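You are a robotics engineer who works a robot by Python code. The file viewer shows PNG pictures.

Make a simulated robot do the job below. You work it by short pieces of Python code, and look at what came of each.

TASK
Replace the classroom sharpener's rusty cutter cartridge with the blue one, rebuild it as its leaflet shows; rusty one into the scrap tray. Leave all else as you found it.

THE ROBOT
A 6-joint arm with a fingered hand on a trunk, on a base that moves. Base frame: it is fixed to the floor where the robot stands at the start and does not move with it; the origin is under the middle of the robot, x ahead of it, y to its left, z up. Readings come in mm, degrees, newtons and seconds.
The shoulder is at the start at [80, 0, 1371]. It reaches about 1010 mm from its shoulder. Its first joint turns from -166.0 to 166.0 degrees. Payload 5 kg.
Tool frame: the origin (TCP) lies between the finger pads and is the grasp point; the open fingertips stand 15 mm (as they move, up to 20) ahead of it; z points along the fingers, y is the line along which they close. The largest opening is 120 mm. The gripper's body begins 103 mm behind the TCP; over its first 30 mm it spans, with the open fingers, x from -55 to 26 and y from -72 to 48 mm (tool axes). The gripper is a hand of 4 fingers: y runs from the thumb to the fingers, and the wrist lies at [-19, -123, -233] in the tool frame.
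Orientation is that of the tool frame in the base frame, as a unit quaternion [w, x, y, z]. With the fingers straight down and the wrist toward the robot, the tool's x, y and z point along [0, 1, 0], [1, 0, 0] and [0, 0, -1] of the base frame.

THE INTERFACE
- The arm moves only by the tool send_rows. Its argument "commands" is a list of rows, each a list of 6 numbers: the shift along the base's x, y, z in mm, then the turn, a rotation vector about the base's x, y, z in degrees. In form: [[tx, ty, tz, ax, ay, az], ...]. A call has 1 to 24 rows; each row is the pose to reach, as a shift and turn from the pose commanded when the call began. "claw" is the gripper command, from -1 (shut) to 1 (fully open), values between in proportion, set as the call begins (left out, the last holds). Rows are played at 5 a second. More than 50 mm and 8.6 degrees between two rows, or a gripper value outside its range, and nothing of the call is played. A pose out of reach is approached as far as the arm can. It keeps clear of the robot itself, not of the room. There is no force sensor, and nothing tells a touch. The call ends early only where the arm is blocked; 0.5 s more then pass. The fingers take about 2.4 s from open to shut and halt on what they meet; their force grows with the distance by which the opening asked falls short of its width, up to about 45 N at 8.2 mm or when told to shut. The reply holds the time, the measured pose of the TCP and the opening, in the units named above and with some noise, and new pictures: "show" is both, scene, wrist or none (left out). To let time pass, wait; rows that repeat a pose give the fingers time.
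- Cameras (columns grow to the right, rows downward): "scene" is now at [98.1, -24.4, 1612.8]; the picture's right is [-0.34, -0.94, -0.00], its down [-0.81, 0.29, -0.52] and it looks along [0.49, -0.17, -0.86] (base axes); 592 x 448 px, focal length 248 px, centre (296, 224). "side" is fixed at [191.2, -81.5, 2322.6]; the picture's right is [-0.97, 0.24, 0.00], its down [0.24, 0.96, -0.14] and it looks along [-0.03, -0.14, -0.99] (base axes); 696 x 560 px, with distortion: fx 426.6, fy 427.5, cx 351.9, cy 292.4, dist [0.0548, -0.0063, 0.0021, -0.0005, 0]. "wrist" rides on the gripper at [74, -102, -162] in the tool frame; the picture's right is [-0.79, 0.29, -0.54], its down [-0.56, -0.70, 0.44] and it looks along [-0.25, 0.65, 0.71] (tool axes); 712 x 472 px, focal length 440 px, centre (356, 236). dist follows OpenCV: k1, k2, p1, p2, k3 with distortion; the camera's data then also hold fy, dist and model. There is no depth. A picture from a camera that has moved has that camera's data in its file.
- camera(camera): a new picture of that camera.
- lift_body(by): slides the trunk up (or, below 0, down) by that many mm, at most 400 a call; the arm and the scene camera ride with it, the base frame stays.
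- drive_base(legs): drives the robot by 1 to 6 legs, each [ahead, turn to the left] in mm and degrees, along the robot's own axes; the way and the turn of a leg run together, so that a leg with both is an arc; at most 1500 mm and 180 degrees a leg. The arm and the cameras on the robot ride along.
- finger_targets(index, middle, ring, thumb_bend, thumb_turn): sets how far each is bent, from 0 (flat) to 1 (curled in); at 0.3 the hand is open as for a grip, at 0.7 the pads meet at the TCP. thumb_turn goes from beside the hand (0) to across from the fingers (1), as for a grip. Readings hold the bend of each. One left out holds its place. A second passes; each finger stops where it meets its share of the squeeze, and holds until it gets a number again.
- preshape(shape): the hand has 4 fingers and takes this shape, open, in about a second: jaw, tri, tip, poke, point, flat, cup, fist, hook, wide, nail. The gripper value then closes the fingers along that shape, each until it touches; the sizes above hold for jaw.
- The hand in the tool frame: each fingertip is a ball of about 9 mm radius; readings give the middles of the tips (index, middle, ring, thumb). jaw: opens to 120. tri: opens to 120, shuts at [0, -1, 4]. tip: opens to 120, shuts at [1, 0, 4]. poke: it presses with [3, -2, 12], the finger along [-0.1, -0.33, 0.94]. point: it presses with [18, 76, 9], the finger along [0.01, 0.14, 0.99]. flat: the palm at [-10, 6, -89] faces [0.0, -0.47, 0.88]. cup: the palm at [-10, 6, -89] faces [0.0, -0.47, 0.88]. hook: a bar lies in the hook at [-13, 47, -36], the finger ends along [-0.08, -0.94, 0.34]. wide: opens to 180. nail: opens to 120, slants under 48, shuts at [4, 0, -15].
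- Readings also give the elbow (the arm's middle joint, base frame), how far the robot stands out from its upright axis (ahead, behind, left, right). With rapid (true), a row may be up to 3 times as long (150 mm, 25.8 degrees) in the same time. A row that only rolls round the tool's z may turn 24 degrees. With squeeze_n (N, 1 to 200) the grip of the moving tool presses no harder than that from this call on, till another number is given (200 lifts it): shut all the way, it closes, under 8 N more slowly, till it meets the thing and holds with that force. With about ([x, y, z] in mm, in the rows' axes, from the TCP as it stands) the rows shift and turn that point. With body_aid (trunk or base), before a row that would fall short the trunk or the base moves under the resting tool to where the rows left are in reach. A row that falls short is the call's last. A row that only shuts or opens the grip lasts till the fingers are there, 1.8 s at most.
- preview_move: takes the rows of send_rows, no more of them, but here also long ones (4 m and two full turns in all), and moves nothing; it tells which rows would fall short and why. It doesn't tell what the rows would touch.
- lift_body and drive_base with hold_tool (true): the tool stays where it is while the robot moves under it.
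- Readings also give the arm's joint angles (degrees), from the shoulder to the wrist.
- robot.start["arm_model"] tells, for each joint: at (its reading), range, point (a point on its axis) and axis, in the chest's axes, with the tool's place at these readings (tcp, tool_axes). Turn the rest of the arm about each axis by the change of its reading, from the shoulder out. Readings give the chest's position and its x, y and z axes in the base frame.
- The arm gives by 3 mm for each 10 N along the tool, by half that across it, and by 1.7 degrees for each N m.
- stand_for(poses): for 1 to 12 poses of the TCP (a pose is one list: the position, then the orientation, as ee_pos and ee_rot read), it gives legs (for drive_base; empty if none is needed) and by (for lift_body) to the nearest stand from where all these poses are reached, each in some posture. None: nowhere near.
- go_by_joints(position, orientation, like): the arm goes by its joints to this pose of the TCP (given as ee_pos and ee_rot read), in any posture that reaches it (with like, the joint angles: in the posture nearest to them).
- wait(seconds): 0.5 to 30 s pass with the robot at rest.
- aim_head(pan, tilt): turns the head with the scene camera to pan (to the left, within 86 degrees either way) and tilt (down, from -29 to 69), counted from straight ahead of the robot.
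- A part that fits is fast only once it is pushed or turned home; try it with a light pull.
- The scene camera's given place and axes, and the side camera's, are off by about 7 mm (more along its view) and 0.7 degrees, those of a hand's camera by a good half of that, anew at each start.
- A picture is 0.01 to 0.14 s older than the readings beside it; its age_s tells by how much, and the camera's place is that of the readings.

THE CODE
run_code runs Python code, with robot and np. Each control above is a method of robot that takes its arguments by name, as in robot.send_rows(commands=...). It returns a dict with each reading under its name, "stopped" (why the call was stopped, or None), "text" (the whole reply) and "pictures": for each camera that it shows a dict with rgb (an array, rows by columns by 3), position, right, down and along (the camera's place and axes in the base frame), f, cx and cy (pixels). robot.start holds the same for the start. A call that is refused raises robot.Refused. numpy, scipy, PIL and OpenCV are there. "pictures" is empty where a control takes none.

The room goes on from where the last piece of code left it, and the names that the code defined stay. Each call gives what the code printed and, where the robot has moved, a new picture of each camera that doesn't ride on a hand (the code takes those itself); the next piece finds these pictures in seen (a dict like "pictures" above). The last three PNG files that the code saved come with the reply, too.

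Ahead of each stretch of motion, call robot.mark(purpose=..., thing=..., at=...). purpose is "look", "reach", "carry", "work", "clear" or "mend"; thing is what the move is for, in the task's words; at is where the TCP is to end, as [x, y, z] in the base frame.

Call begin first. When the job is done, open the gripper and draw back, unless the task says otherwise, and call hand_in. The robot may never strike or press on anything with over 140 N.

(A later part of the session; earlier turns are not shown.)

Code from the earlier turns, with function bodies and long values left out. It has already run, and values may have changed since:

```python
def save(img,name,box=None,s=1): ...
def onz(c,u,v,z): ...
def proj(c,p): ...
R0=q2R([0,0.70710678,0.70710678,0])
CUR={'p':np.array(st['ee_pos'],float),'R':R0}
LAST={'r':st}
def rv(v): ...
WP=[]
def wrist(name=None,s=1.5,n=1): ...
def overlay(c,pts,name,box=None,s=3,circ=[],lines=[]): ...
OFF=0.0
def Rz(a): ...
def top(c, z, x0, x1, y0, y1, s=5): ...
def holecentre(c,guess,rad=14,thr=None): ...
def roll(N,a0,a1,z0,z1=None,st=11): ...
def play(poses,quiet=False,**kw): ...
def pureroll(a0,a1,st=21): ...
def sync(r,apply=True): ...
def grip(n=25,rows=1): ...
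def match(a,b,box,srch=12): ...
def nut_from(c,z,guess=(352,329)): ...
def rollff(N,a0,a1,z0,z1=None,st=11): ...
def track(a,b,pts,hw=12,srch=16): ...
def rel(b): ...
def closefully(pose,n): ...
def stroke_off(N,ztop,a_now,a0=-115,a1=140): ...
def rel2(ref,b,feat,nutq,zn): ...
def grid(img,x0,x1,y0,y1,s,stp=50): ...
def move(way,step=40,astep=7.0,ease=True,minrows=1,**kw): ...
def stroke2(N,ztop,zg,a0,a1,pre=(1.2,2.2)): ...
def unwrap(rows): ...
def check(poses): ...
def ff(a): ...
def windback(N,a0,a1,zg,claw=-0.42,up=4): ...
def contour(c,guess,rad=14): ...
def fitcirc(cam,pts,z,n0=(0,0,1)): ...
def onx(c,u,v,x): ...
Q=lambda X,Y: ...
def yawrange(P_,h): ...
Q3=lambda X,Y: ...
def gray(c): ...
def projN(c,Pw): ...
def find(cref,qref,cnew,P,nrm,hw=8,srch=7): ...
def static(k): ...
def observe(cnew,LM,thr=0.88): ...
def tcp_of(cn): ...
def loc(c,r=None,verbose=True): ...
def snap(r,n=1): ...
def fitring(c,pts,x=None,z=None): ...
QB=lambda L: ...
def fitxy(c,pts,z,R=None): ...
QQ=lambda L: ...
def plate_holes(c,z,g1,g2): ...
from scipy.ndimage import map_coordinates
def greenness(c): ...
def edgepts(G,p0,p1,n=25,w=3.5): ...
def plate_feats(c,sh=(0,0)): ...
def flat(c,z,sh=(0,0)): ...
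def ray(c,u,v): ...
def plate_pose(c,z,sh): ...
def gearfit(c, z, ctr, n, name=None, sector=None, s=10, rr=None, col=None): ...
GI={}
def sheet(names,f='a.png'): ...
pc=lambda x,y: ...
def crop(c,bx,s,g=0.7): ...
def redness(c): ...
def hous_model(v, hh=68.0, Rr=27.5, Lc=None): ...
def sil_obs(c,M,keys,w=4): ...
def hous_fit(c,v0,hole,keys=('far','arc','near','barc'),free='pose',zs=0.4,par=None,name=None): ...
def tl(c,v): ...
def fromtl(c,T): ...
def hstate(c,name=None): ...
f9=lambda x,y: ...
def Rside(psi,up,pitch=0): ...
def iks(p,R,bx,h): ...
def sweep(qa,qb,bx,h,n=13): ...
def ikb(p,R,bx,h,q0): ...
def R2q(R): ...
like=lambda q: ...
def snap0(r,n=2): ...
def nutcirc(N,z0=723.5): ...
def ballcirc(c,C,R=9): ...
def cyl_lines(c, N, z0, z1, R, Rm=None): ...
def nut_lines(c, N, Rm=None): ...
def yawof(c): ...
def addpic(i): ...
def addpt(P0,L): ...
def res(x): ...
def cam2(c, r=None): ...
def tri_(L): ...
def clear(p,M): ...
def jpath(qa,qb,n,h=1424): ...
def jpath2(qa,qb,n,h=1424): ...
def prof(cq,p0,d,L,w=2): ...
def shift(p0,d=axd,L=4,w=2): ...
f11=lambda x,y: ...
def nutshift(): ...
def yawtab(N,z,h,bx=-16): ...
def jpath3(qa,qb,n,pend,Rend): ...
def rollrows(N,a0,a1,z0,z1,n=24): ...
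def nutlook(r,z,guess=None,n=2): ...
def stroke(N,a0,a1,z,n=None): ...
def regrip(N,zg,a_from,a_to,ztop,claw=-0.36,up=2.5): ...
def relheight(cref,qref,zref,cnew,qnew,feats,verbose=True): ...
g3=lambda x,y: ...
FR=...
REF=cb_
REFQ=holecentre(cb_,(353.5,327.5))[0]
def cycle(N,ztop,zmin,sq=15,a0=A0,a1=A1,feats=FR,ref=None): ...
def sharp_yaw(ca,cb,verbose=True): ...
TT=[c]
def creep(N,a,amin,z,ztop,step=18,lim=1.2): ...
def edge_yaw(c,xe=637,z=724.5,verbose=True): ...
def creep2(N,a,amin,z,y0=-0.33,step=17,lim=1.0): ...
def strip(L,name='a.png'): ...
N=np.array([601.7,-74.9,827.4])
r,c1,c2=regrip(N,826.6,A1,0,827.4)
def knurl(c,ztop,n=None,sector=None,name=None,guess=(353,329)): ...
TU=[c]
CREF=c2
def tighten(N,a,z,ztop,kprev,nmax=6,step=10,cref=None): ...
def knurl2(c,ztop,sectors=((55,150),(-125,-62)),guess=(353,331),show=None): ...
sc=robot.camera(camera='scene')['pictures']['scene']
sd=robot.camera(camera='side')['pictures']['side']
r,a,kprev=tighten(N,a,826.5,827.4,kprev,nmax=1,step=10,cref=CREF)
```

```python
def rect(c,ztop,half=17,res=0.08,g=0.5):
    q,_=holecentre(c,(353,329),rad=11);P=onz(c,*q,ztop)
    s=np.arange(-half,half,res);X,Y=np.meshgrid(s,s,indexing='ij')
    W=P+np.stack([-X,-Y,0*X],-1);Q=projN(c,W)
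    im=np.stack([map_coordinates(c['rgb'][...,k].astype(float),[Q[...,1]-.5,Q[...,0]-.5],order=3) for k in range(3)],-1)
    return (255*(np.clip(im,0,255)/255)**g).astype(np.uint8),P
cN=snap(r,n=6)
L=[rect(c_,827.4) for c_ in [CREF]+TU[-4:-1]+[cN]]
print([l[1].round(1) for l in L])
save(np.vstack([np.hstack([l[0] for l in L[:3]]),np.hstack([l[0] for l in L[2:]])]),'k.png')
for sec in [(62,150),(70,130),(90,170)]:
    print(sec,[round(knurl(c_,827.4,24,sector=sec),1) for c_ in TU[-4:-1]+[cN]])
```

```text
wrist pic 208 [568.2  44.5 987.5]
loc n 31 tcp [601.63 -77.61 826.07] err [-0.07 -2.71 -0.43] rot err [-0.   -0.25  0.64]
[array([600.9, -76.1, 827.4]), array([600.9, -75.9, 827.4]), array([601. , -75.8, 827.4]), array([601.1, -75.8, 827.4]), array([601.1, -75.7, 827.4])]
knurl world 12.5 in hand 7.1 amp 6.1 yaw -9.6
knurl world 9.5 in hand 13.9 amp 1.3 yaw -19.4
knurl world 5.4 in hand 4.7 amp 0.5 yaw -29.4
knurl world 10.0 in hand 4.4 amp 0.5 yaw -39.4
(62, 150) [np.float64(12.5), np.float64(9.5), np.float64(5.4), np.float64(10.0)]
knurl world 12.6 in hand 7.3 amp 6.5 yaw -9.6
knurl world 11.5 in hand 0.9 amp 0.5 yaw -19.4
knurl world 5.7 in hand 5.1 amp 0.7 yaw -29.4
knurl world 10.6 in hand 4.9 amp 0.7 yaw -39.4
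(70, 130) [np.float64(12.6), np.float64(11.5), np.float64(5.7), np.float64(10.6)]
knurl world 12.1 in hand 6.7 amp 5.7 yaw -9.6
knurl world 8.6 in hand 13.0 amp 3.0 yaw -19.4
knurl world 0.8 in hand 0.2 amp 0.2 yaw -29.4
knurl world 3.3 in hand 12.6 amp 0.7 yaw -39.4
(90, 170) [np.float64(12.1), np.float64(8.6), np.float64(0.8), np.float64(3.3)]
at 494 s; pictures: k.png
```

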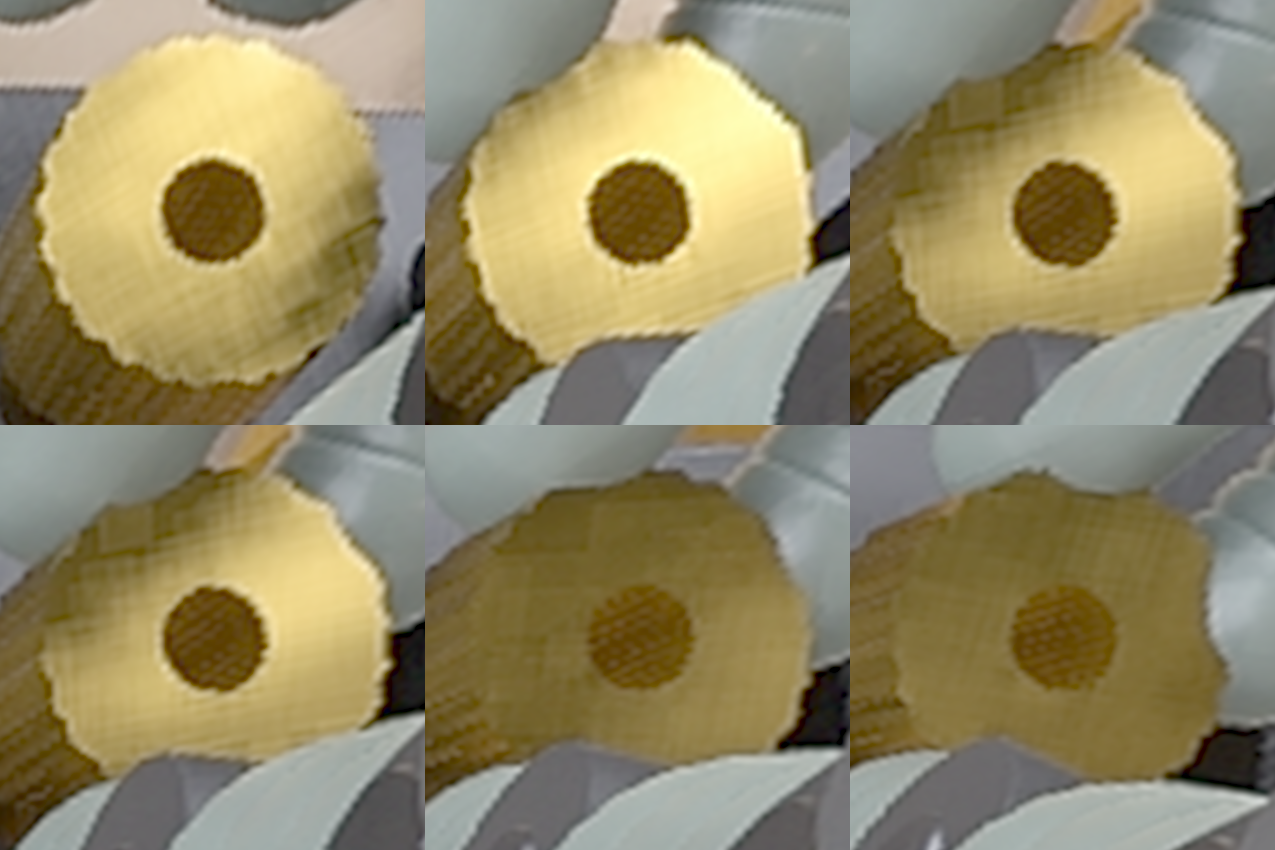

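```python
robot.mark(purpose='clear',thing='right thumb nut',at=[601.7,-74.9,850])
p=CUR['p'].copy()
r=play([(p+[0,0,0.8],CUR['R'])],claw=-0.3,quiet=True)
if r['gripper_width']<34: r=robot.wait(seconds=0.5)
print(r['gripper_width'])
cRT=snap(r,n=3);knurl(cRT,827.4,24)
print('height',relheight(REF,REFQ,832.45,cRT,holecentre(cRT,(353,329))[0],FR))
Rp=rv([0,-3,0])*R0
N2=np.array([596.4,252.7,747.3])
robot.mark(purpose='reach',thing='second thumb nut',at=[596.4,252.7,745.6])
r=move([([601.7,-74.9,850],Rz(-40)),([600.5,-45,868],Rz(-34)),([597.5,150,862],rv([0,0,-8])*Rp),([596.4,235,825],rv([0,0,-1])*Rp),([596.4,252.7,795],Rp),([596.4,252.7,772],Rp)],step=32,claw=-0.27)
c=snap(r,n=3);cA=c
q,ar=holecentre(c,proj(c,N2+[0,0,1.8]));print(q,ar,onz(c,*q,749.1).round(2),onz(c,*q,747.3).round(2))
save(c['rgb'],'w.png',None,1.5)
```

```text
42.8
wrist pic 209 [572.4  46.6 989.9]
loc n 31 tcp [602.96 -75.15 827.31] err [ 1.26 -0.25  0.01] rot err [0.15 0.19 0.16]
knurl world 5.1 in hand 15.0 amp 0.2 yaw -39.8
n 1 rms 0.0 sharpener moved [ 0.07  1.67 -0.01  0.    0.    0.07] nut z 829.22 side 1.23
height 829.2195419114679
t 498.7 pos [595.4, 251.8, 770.5] rotvs R0 [-0.2 -3.2  0.1] w 43.7 stop None
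wrist pic 210 [485.8 324.9 927.2]
loc n 0 tcp [596.14 251.16 770.98] err [-0.26 -1.54 -1.02] rot err [-0.11 -0.23  0.05]
[321.86285403 337.96889978] 286.875 [597.84 254.81 749.1 ] [598.97 254.11 747.3 ]
at 499 s; pictures: scene, side, w.png
```

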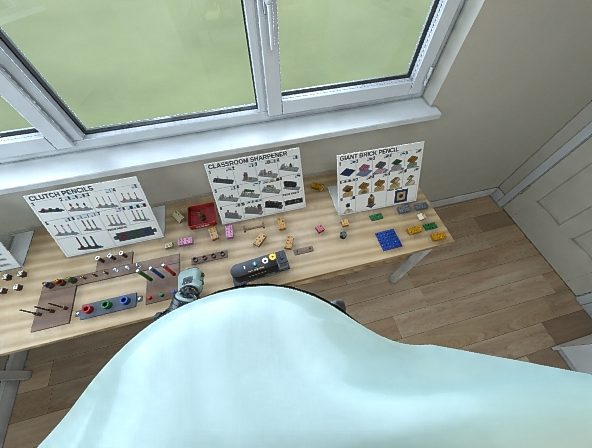

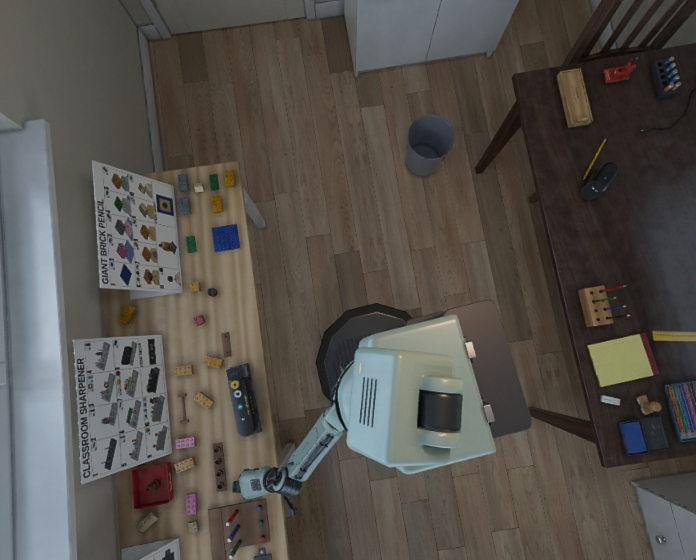

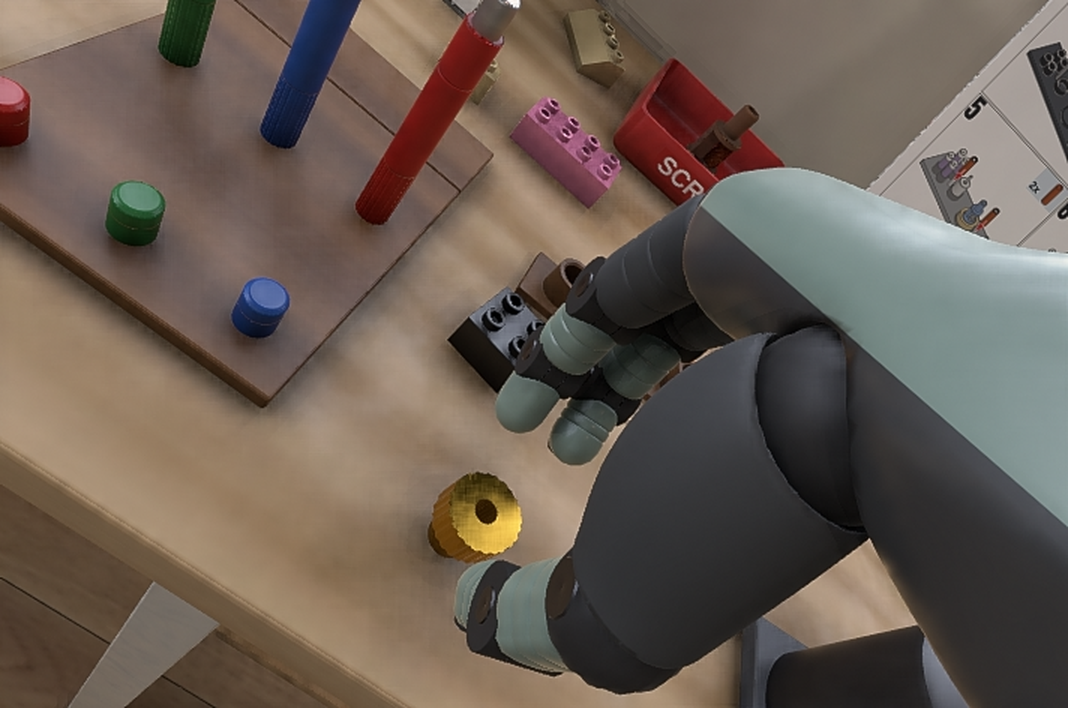

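```python
q,ar=holecentre(cA,(324,341),rad=11,thr=105);print(q,ar)
for z in(747.3,749.1): print(z,onz(cA,*q,z).round(2))
P=onz(cA,*q,749.1)
overlay(cA,[P],'k.png',(275,300,365,390),10,circ=[(P,13.8),(P,4.5),(P-[0,0,12],13.8),(P-[0,0,26.4],8)])
print(OFF)
print(cA['rgb'][341,312:336].astype(int).sum(1))
```

```text
[323.97718907 340.91965324] 161.3125
747.3 [598.18 252.52 747.3 ]
749.1 [597.06 253.23 749.1 ]
0.0
[306 331 341 366 292  69  63  61  62  78  69  62  64  63  74  68  74  74
  70 213 351 405 394 383]
at 499 s; pictures: k.png
```

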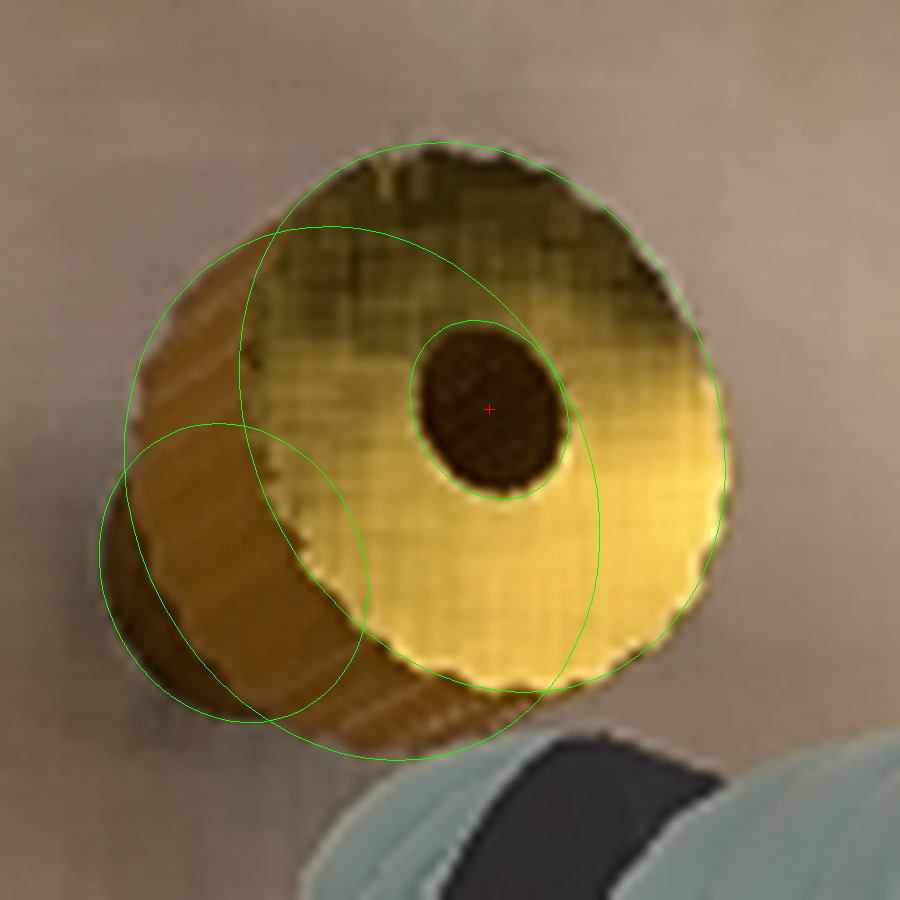

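```python
N2=np.array([597.1,253.2,747.3])
tgt=np.array([596.9,254.0,746.4])
rows=[(np.array([596.8,253.8,z]),Rp) for z in(766,758,751.5,748)]+[(tgt,Rp)]
r=play(rows)
c=snap(r,n=3);cB=c
q,ar=holecentre(c,proj(c,[597.1,253.2,749.1]),rad=11,thr=110);P=onz(c,*q,749.1)
print(q.round(1),ar,P.round(2),'in tool',c['R'].inv().apply(P-c['tcp']).round(2),r['fingertips'])
print(tri_([(cA,np.array([323.98,340.92])),(cB,q)]))
tips=c['tcp']+c['R'].apply(np.array(r['fingertips']));print(tips.round(1))
overlay(c,[P],'k.png',(290,250,420,400),6,circ=[(P,13.8),(P,4.5),(P-[0,0,12],13.8),(P-[0,0,26.4],8)])
```

```text
t 500.1 pos [597.1, 252.8, 745.0] rotvs R0 [-0.2 -3.4  0.1] w 43.7 stop None
wrist pic 211 [485.8 327.4 901.4]
loc n 0 tcp [596.96 252.97 745.28] err [ 0.06 -1.03 -1.12] rot err [-0.09 -0.3   0.06]
[354.3 327.5] 178.0625 [595.91 253.66 749.1 ] in tool [ 0.69 -0.82 -3.87] [[10.9, 29.9, 4.5], [-11.7, 30.8, 3.5], [-33.4, -7.4, -65.7], [-0.5, -31.5, 3.5]]
(array([602.85893806, 249.32507798, 739.60332697]), [[0.1, 0.3], [-0.2, -0.4]])
[[627.1 263.9 742.5]
 [627.9 241.3 743.6]
 [585.8 219.7 810.5]
 [565.7 252.4 740. ]]
at 500 s; pictures: scene, side, k.png
```

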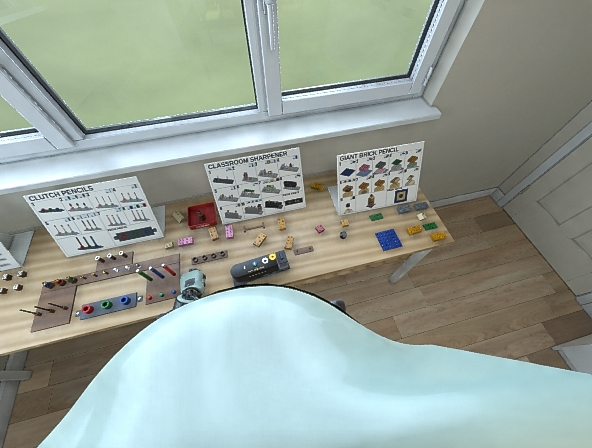

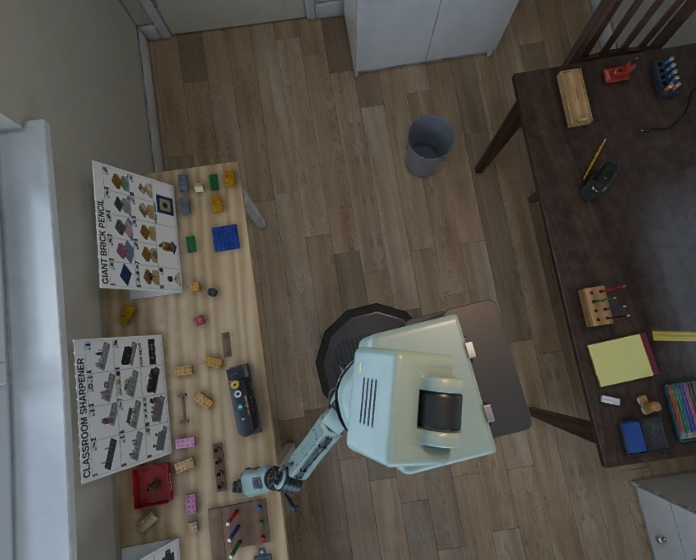

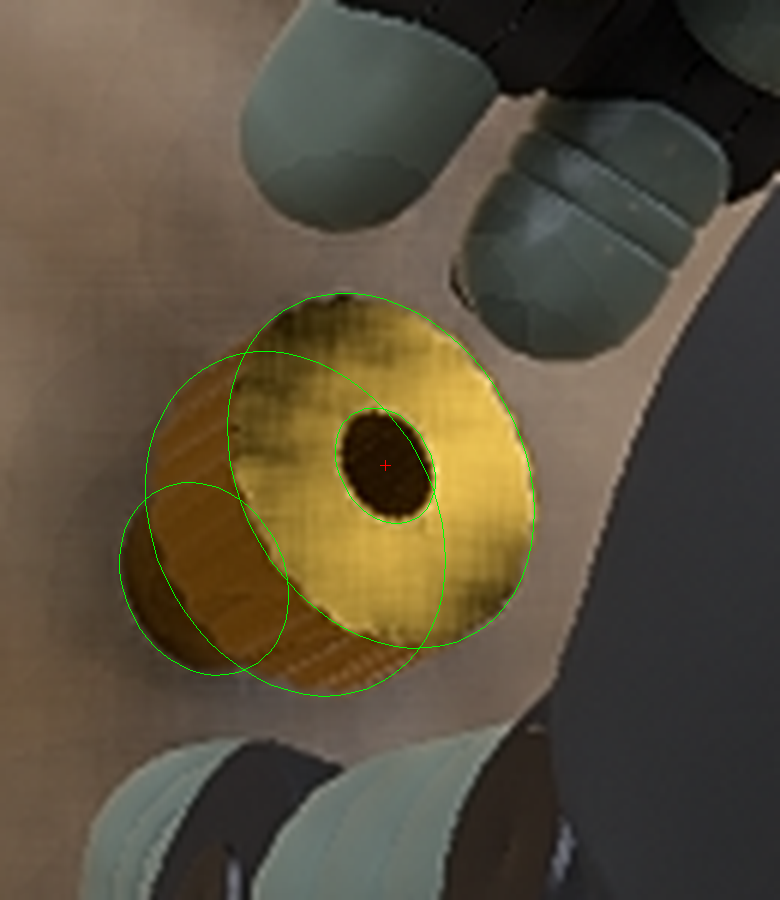

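```python
r=play([(CUR['p'].copy(),CUR['R'])],claw=-1,squeeze_n=7)
print(r['fingertips'])
if r['gripper_width']>25:
    r=robot.wait(seconds=0.8);print(r['gripper_width'],r['fingertips'])
c=snap(r,n=3);cC=c
q,ar=holecentre(c,(354,328),rad=11,thr=110);P=onz(c,*q,749.1)
print(q.round(1),ar,P.round(2),'in tool',c['R'].inv().apply(P-c['tcp']).round(2))
tips=c['tcp']+c['R'].apply(np.array(r['fingertips']));print(tips.round(1))
overlay(c,[P],'k.png',(290,250,420,400),6,circ=[(P,13.8),(P,4.5),(P-[0,0,12],13.8),(P-[0,0,26.4],8)])
```

```text
t 501.6 pos [597.2, 252.6, 745.2] rotvs R0 [-0.2 -3.4  0.1] w 21.2 stop None
[[12.1, 18.1, 4.8], [-11.7, 17.9, 4.0], [-33.4, -7.4, -65.7], [-0.1, -24.7, 3.2]]
wrist pic 212 [485.9 327.2 901.6]
loc n 0 tcp [597.06 252.79 745.48] err [ 0.16 -1.21 -0.92] rot err [-0.08 -0.31  0.05]
[352.7 330.7] 184.0625 [594.24 253.71 749.1 ] in tool [ 0.92 -2.6  -3.78]
[[615.4 264.9 741.7]
 [615.2 241.1 742.5]
 [585.9 219.5 810.7]
 [572.6 252.7 740.9]]
at 502 s; pictures: scene, side, k.png
```

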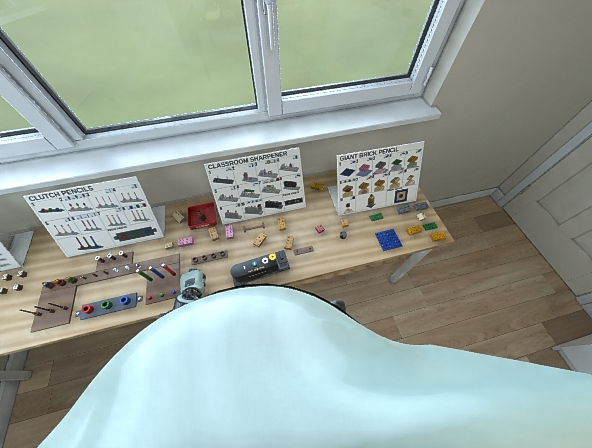

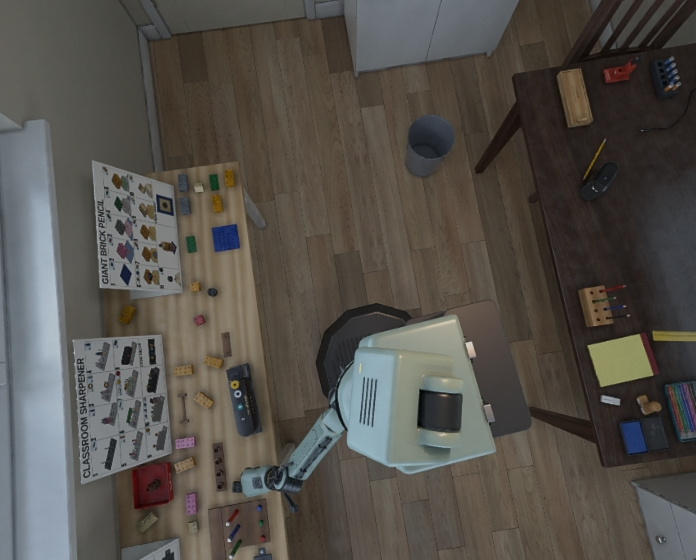

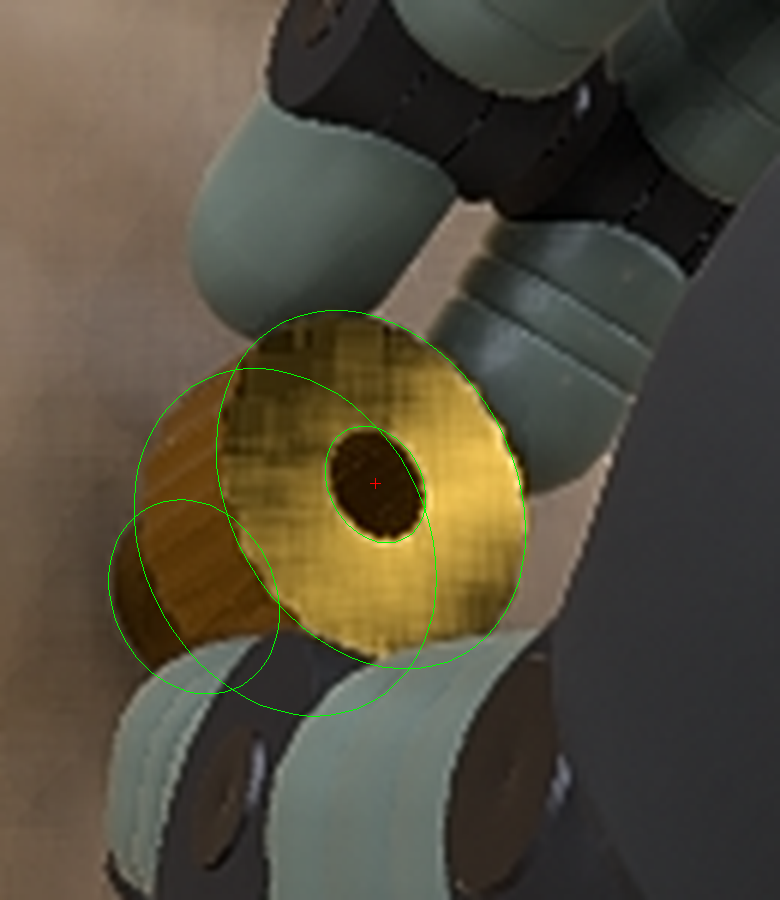

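```python
robot.mark(purpose='carry',thing='second thumb nut',at=[603,43,836])
p=CUR['p'].copy()
r=play([(p+[0,0,dz],Rp) for dz in(1,2.5,4.5,6.5)])
print(r['fingertips'])
c=snap(r,n=3);cD=c
q,ar=holecentre(c,(353,330),rad=11,thr=110);zt=c['tcp'][2]+1.8;P=onz(c,*q,zt)
print(q.round(1),ar,P.round(2),'in tool',c['R'].inv().apply(P-c['tcp']).round(2))
overlay(c,[P],'k.png',(290,250,420,400),6,circ=[(P,13.8),(P,4.5),(P-[0,0,12],13.8),(P-[0,0,26.4],8)])
save(np.hstack([crop(c_,(300,295,390,375),7,0.55) for c_ in (cC,cD)]),'k2.png')
```

```text
t 502.9 pos [596.7, 253.7, 753.0] rotvs R0 [-0.1 -3.3  0.2] w 19.9 stop None
[[11.0, 17.7, 5.3], [-12.3, 17.8, 3.8], [-33.5, -5.7, -76.9], [-0.3, -22.1, 3.3]]
wrist pic 213 [484.7 328.6 907.4]
loc n 0 tcp [596.36 254.16 752.32] err [-0.54  0.16 -0.58] rot err [-0.01 -0.3   0.12]
[353.5 329.5] 186.375 [595.61 254.01 754.12] in tool [-0.15 -0.64 -1.84]
at 503 s; pictures: scene, side, k.png, k2.png
```

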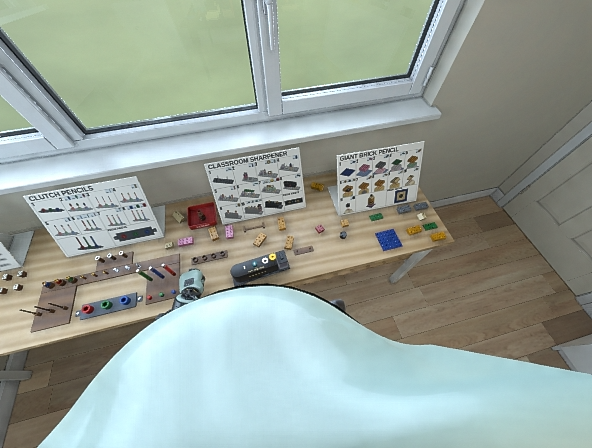

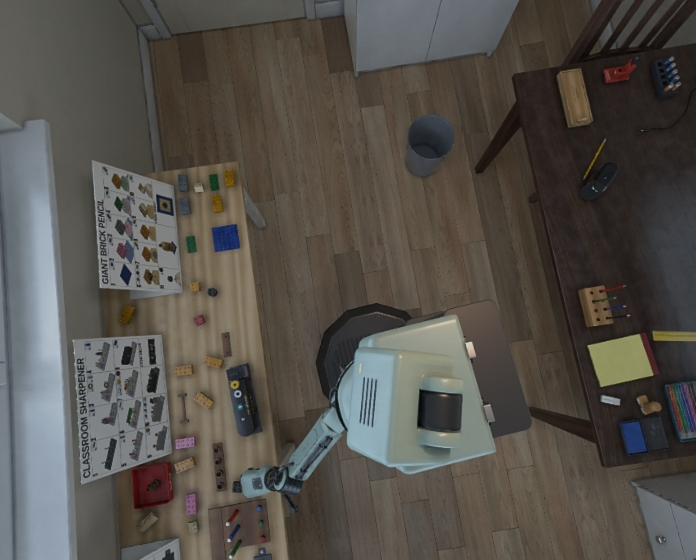

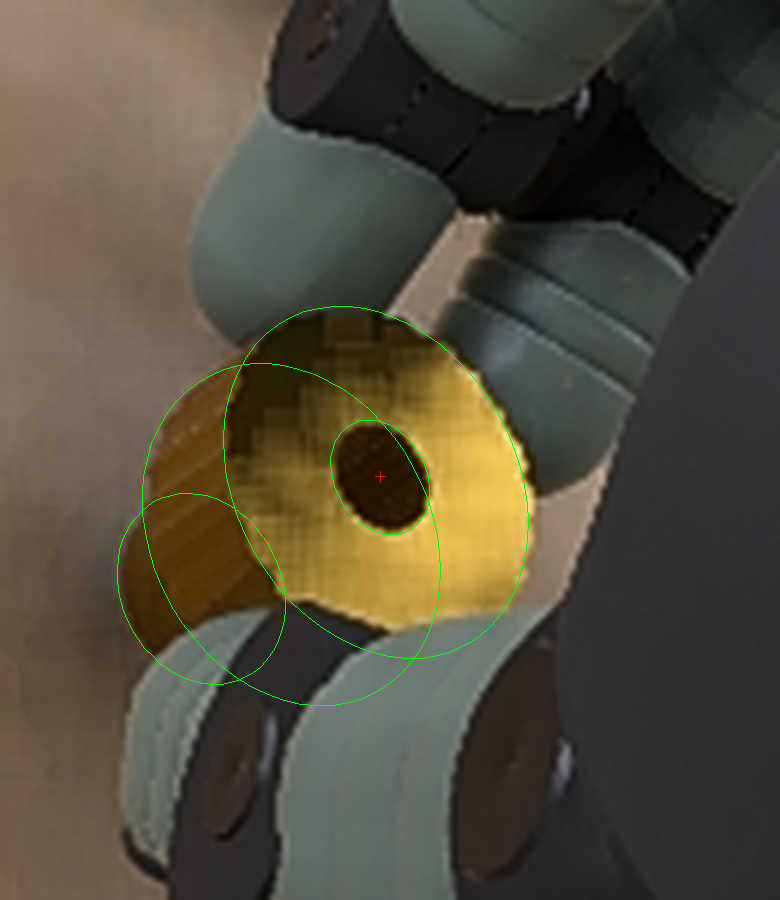

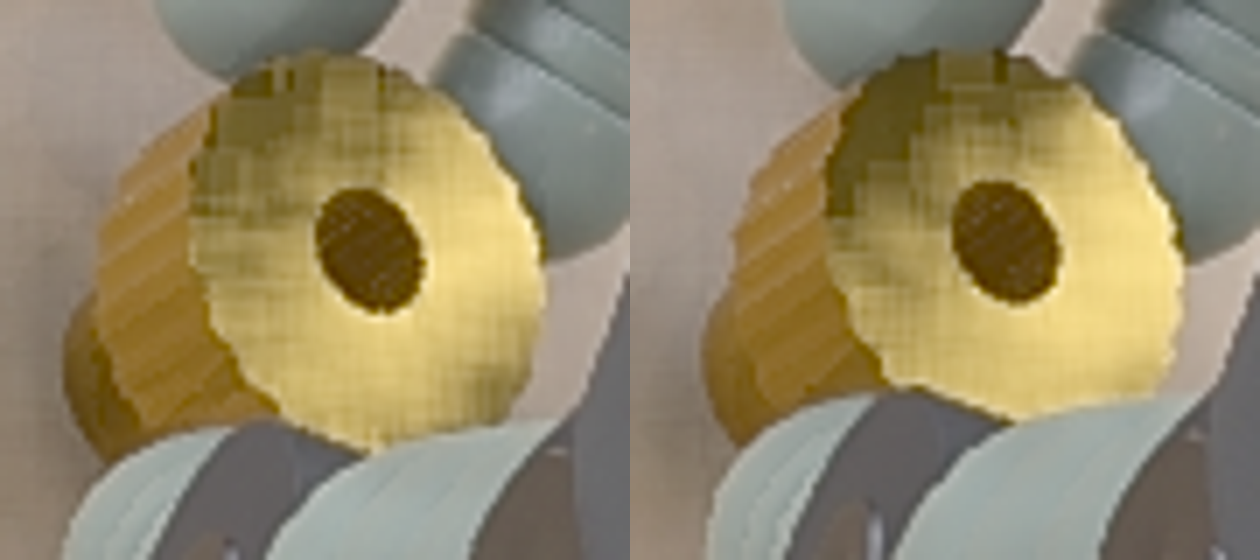

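```python
import time
time.sleep(0.6)
c=wrist(None,n=3);c=loc(c);cE=c
q,ar=holecentre(c,(353,330),rad=11,thr=110);print(q.round(2),ar)
save(np.hstack([crop(c_,(300,295,390,375),7,0.55) for c_ in (cD,cE)]),'k2.png')
# left stud from the most recent good views
for nm,cc in (('TU[-1]',cN),('cRT',cRT),('CREF',CREF)):
    print(nm,proj(cc,[601.5,43,814]).round(1))
overlay(cRT,[[601.5,43,814]],'k.png',tuple(int(v) for v in (0,300,230,420)),5,circ=[([601.5,43,814],3),([601.5,43,802],4.5),([601.5,4,815.3],11)])
```

```text
wrist pic 214 [484.7 328.6 907.4]
loc n 1 tcp [596.01 254.63 751.63] err [-0.89  0.63 -1.27] rot err [ 0.06 -0.29  0.08]
[353.48 329.48] 186.125
TU[-1] [ 18.8 396.3]
cRT [ 29.1 402.7]
CREF [105.3 193.2]
at 503 s; pictures: k2.png, k.png
```

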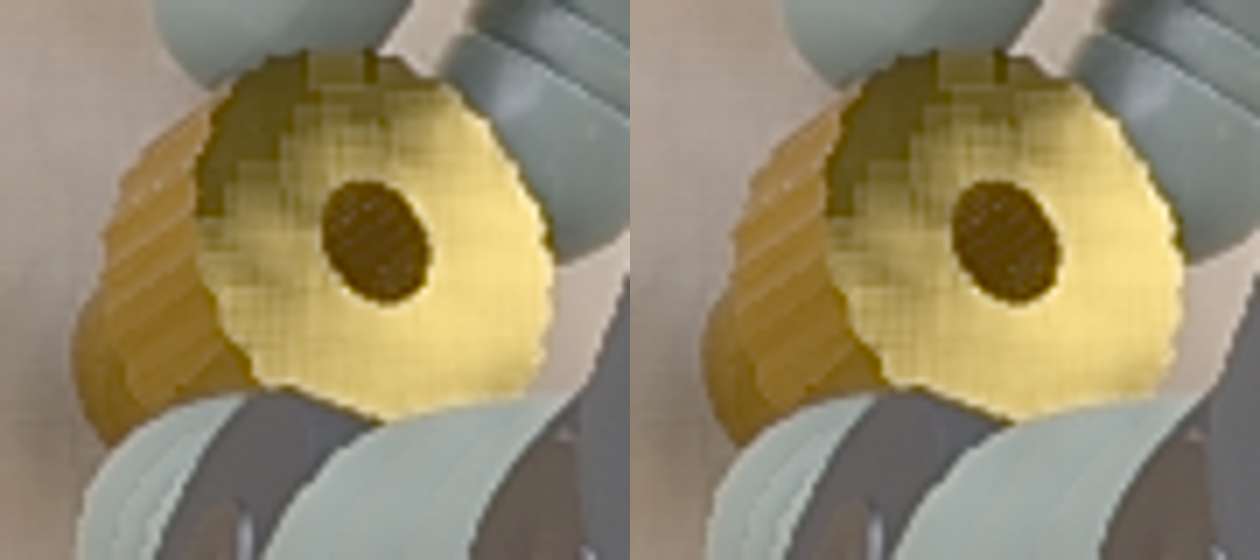

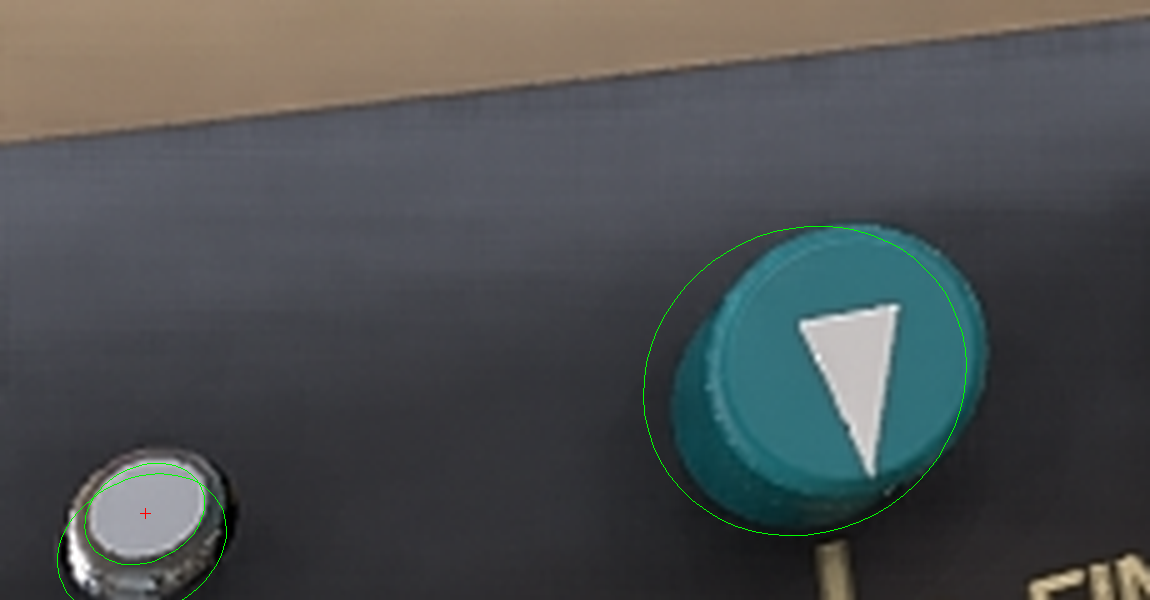

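```python
S=np.array([601.8,43.0,814.0])
r=move([([597.5,252,790],Rp),([599,225,835],Rp),([601,160,860],Rp),([602.3,70,861],Rp),([602.4,43.4,856],Rp),([602.4,43.2,850],Rp)],step=24)
print(r['fingertips'])
c=snap(r,n=4);cF=c
q,ar=holecentre(c,(353,330),rad=11,thr=110);zt=c['tcp'][2]+1.8;P=onz(c,*q,zt)
print(q.round(1),ar,P.round(2),'in tool',c['R'].inv().apply(P-c['tcp']).round(2))
overlay(c,[P,S],'k.png',(270,270,410,400),7,circ=[(P,13.8),(P-[0,0,12],13.8),(P-[0,0,26.4],8),(S,3),(S-[0,0,12],4.5)])
save(c['rgb'],'w.png',None,1.5)
save(crop(c,(270,270,410,400),7,0.55),'k2.png')
```

```text
t 506.0 pos [601.4, 43.1, 850.6] rotvs R0 [-0.1 -3.3  0.2] w 20.0 stop None
[[11.0, 17.7, 5.3], [-12.3, 17.8, 3.8], [-33.5, -6.5, -77.8], [-0.3, -22.1, 3.3]]
wrist pic 215 [ 491.4  116.9 1007.2]
loc n 23 tcp [601.92  42.85 850.68] err [-0.48 -0.35  0.68] rot err [ 0.02 -0.21  0.11]
[353.8 329.5] 179.625 [601.26  42.57 852.48] in tool [-0.29 -0.56 -1.83]
at 506 s; pictures: scene, side, k.png, w.png, k2.png
```

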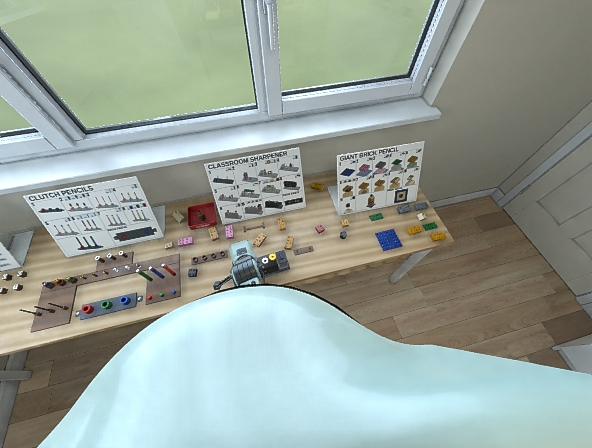

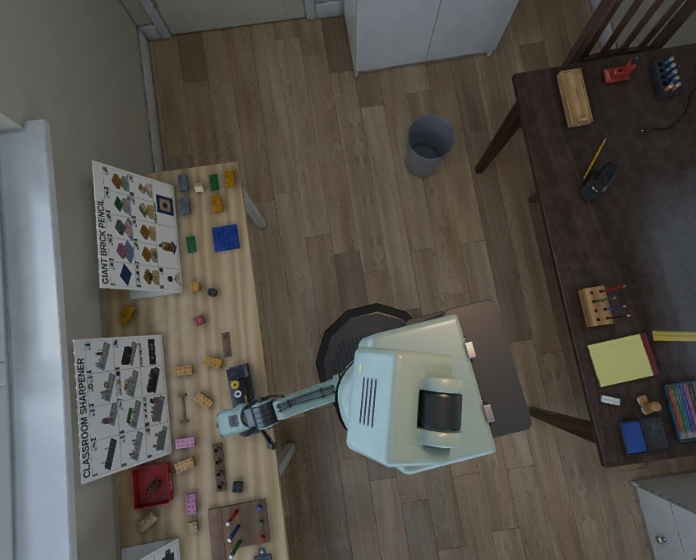

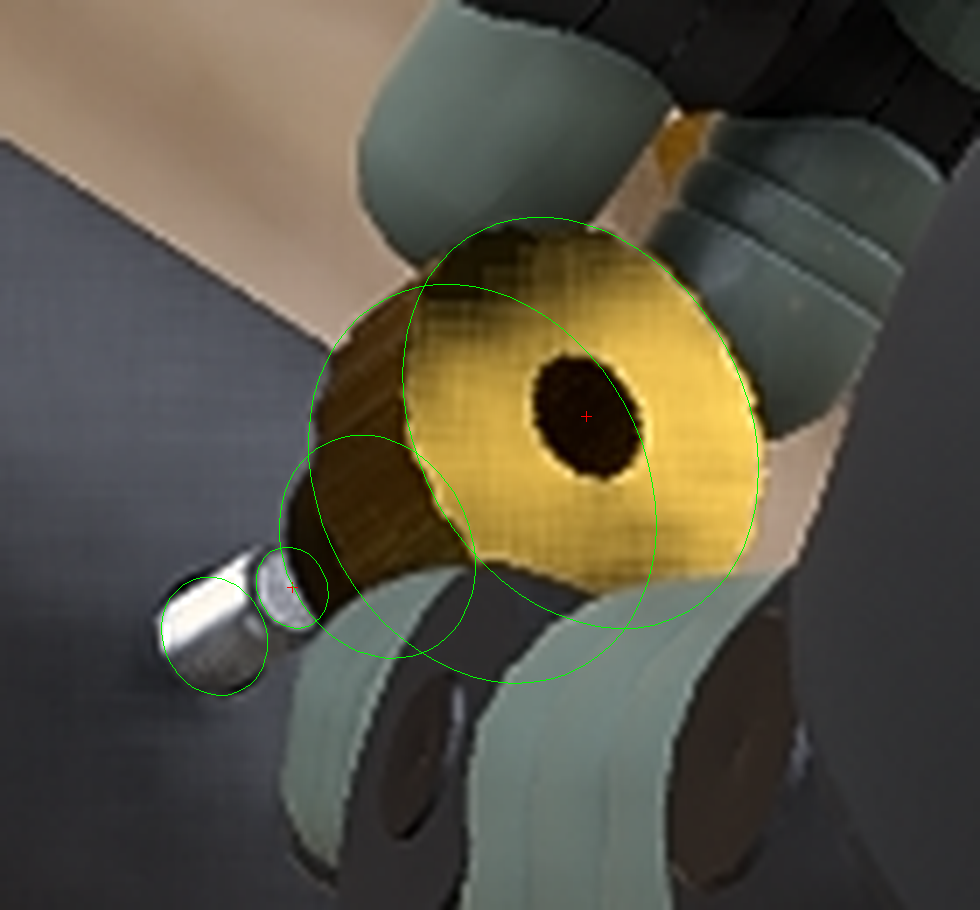

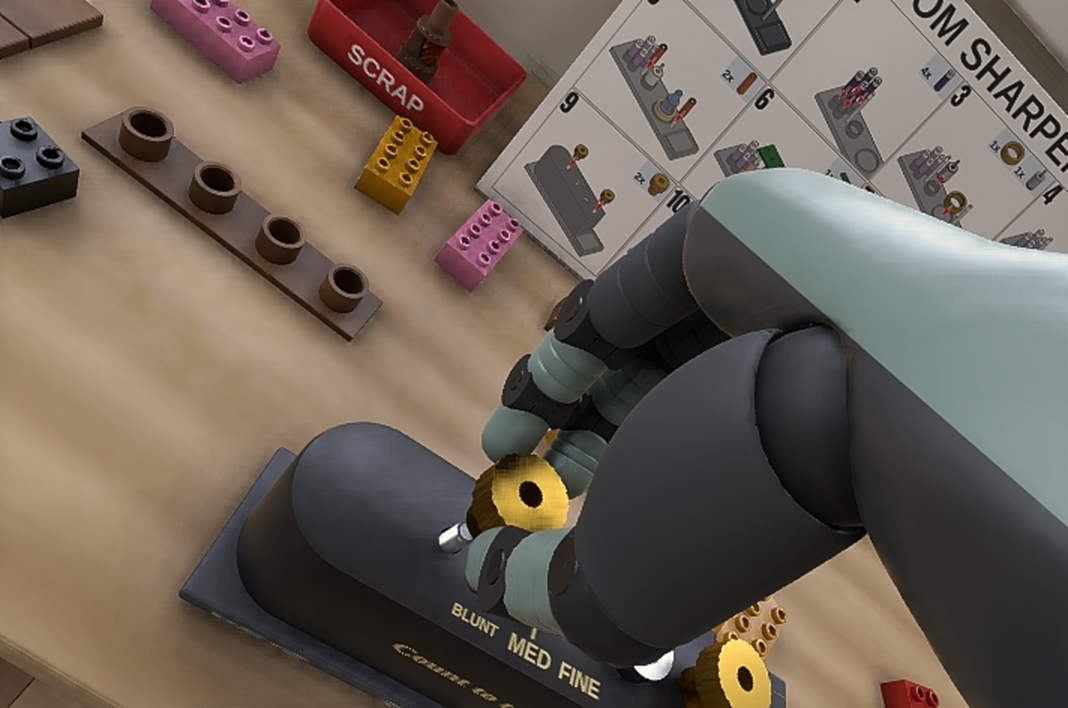

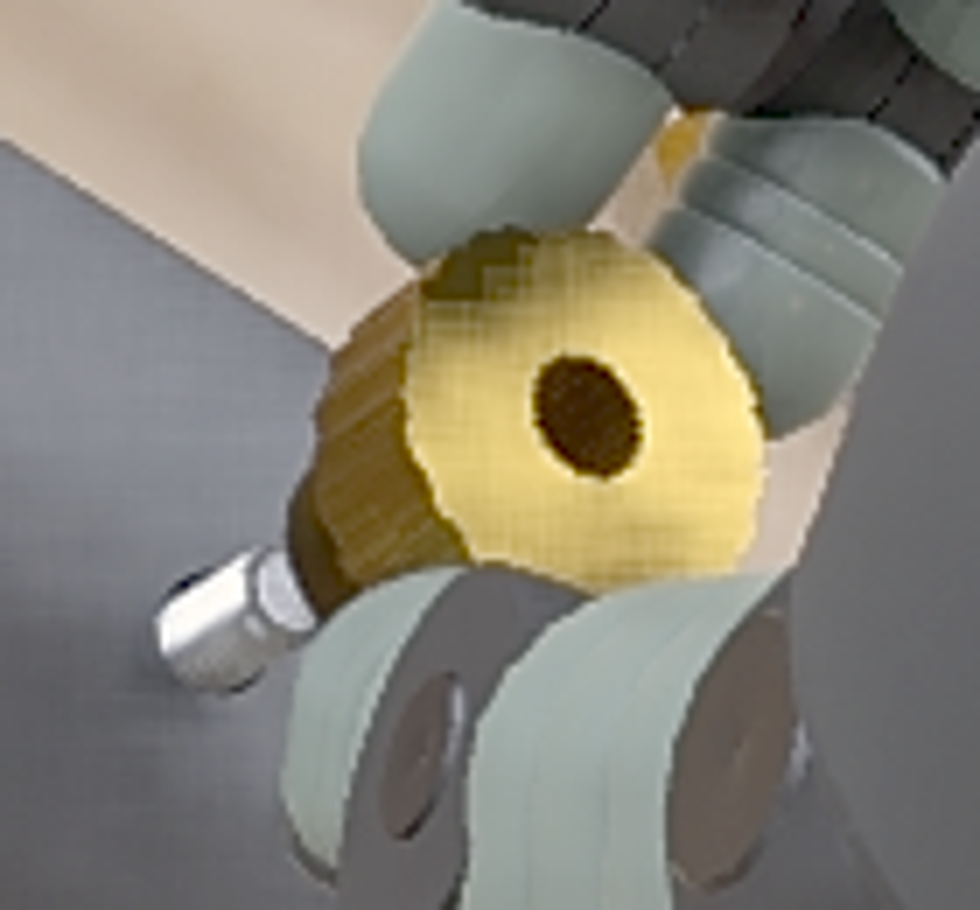

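```python
r=play([(np.array([602.8,43.9,z]),Rp) for z in(847,843.5,841)])
c=snap(r,n=4);cG=c
q,ar=holecentre(c,(353,330),rad=11,thr=110);zt=c['tcp'][2]+1.8;P=onz(c,*q,zt)
print(q.round(1),ar,P.round(2),'in tool',c['R'].inv().apply(P-c['tcp']).round(2))
overlay(c,[P,S],'k.png',(290,290,400,390),9,circ=[(P,13.8),(P-[0,0,12],13.8),(P-[0,0,26.4],8),(S,3),(S-[0,0,12],4.5)])
```

```text
t 507.0 pos [601.8, 44.0, 840.5] rotvs R0 [-0.1 -3.3  0.1] w 20.0 stop None
wrist pic 216 [491.1 118.2 996.1]
loc n 27 tcp [602.15  44.15 840.54] err [-0.65  0.25 -0.46] rot err [-0.05 -0.3   0.09]
[353.8 329.5] 181.75 [601.48  43.85 842.34] in tool [-0.3  -0.57 -1.84]
at 507 s; pictures: scene, side, k.png
```

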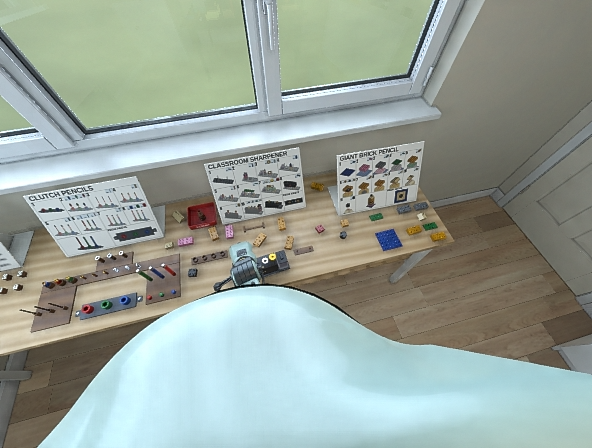

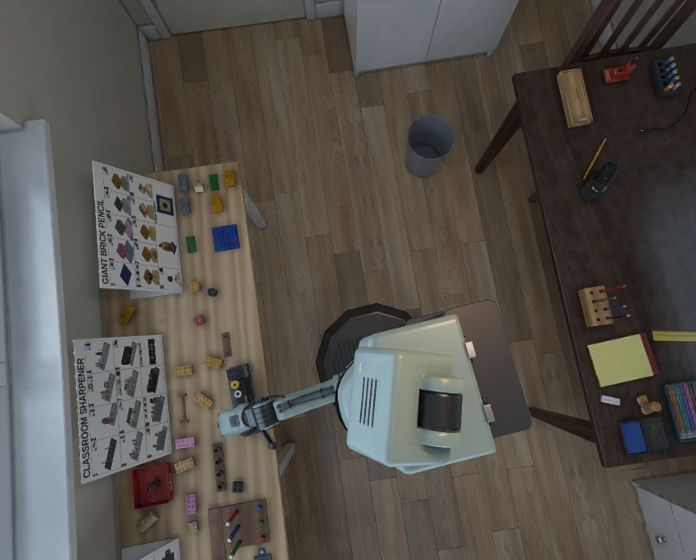

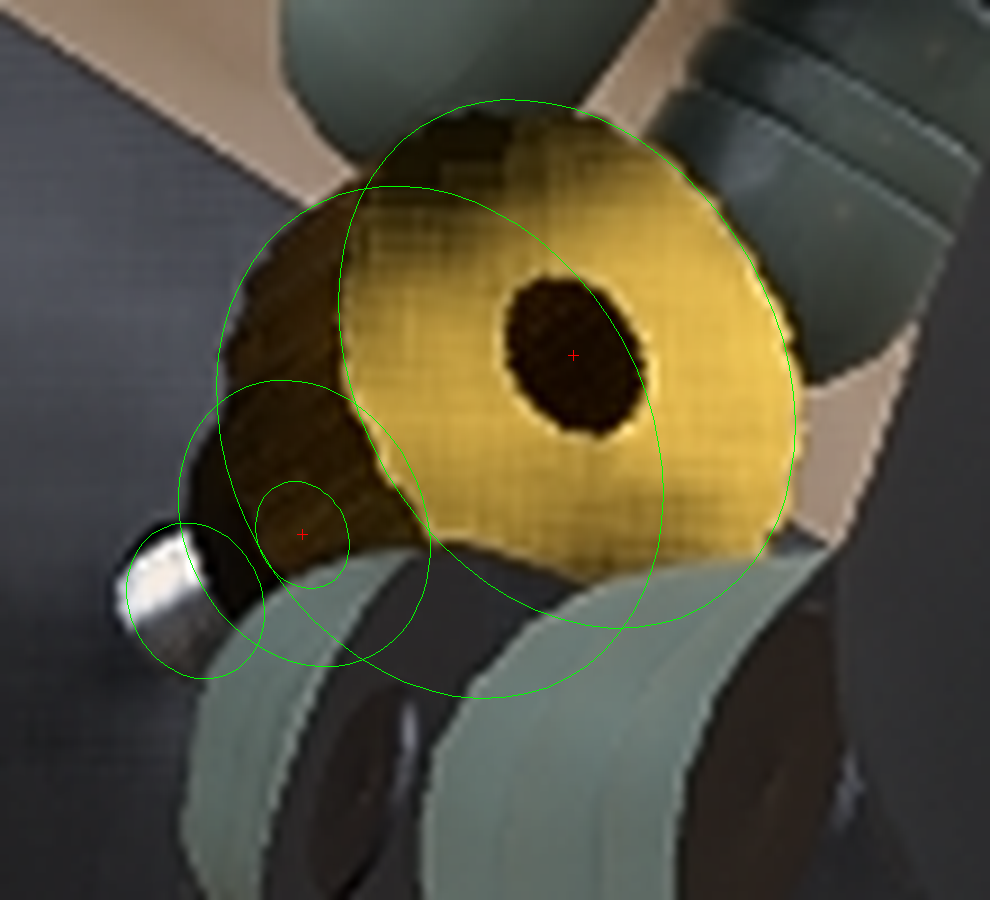

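```python
def nl():
    c=snap(LAST['r'],n=4)
    q,ar=holecentre(c,(353,330),rad=11,thr=110);zt=c['tcp'][2]+1.8;P=onz(c,*q,zt)
    print(q.round(1),ar,P.round(2),'in tool',c['R'].inv().apply(P-c['tcp']).round(2),LAST['r']['fingertips'])
    overlay(c,[P,S],'k.png',(290,290,400,390),9,circ=[(P,13.8),(P-[0,0,12],13.8),(P-[0,0,26.4],8),(S-[0,0,12],4.5)]);c['q']=q;return c
r=play([(np.array([602.9,43.6,z]),Rp) for z in(839.5,838,836.5,835.5)])
cH=nl()
```

```text
t 508.3 pos [601.5, 42.0, 836.1] rotvs R0 [-0.1 -3.3  0.1] w 20.0 stop None
wrist pic 217 [490.2 115.9 991.4]
loc n 27 tcp [602.02  42.04 835.97] err [-0.88 -1.56  0.47] rot err [ 0.02 -0.25  0.14]
[354.  329.7] 169.0625 [601.34  41.59 837.77] in tool [-0.45 -0.58 -1.84] [[11.0, 17.7, 5.3], [-12.3, 17.8, 3.8], [-33.5, -6.5, -77.8], [-0.3, -22.1, 3.3]]
at 508 s; pictures: scene, side, k.png
```

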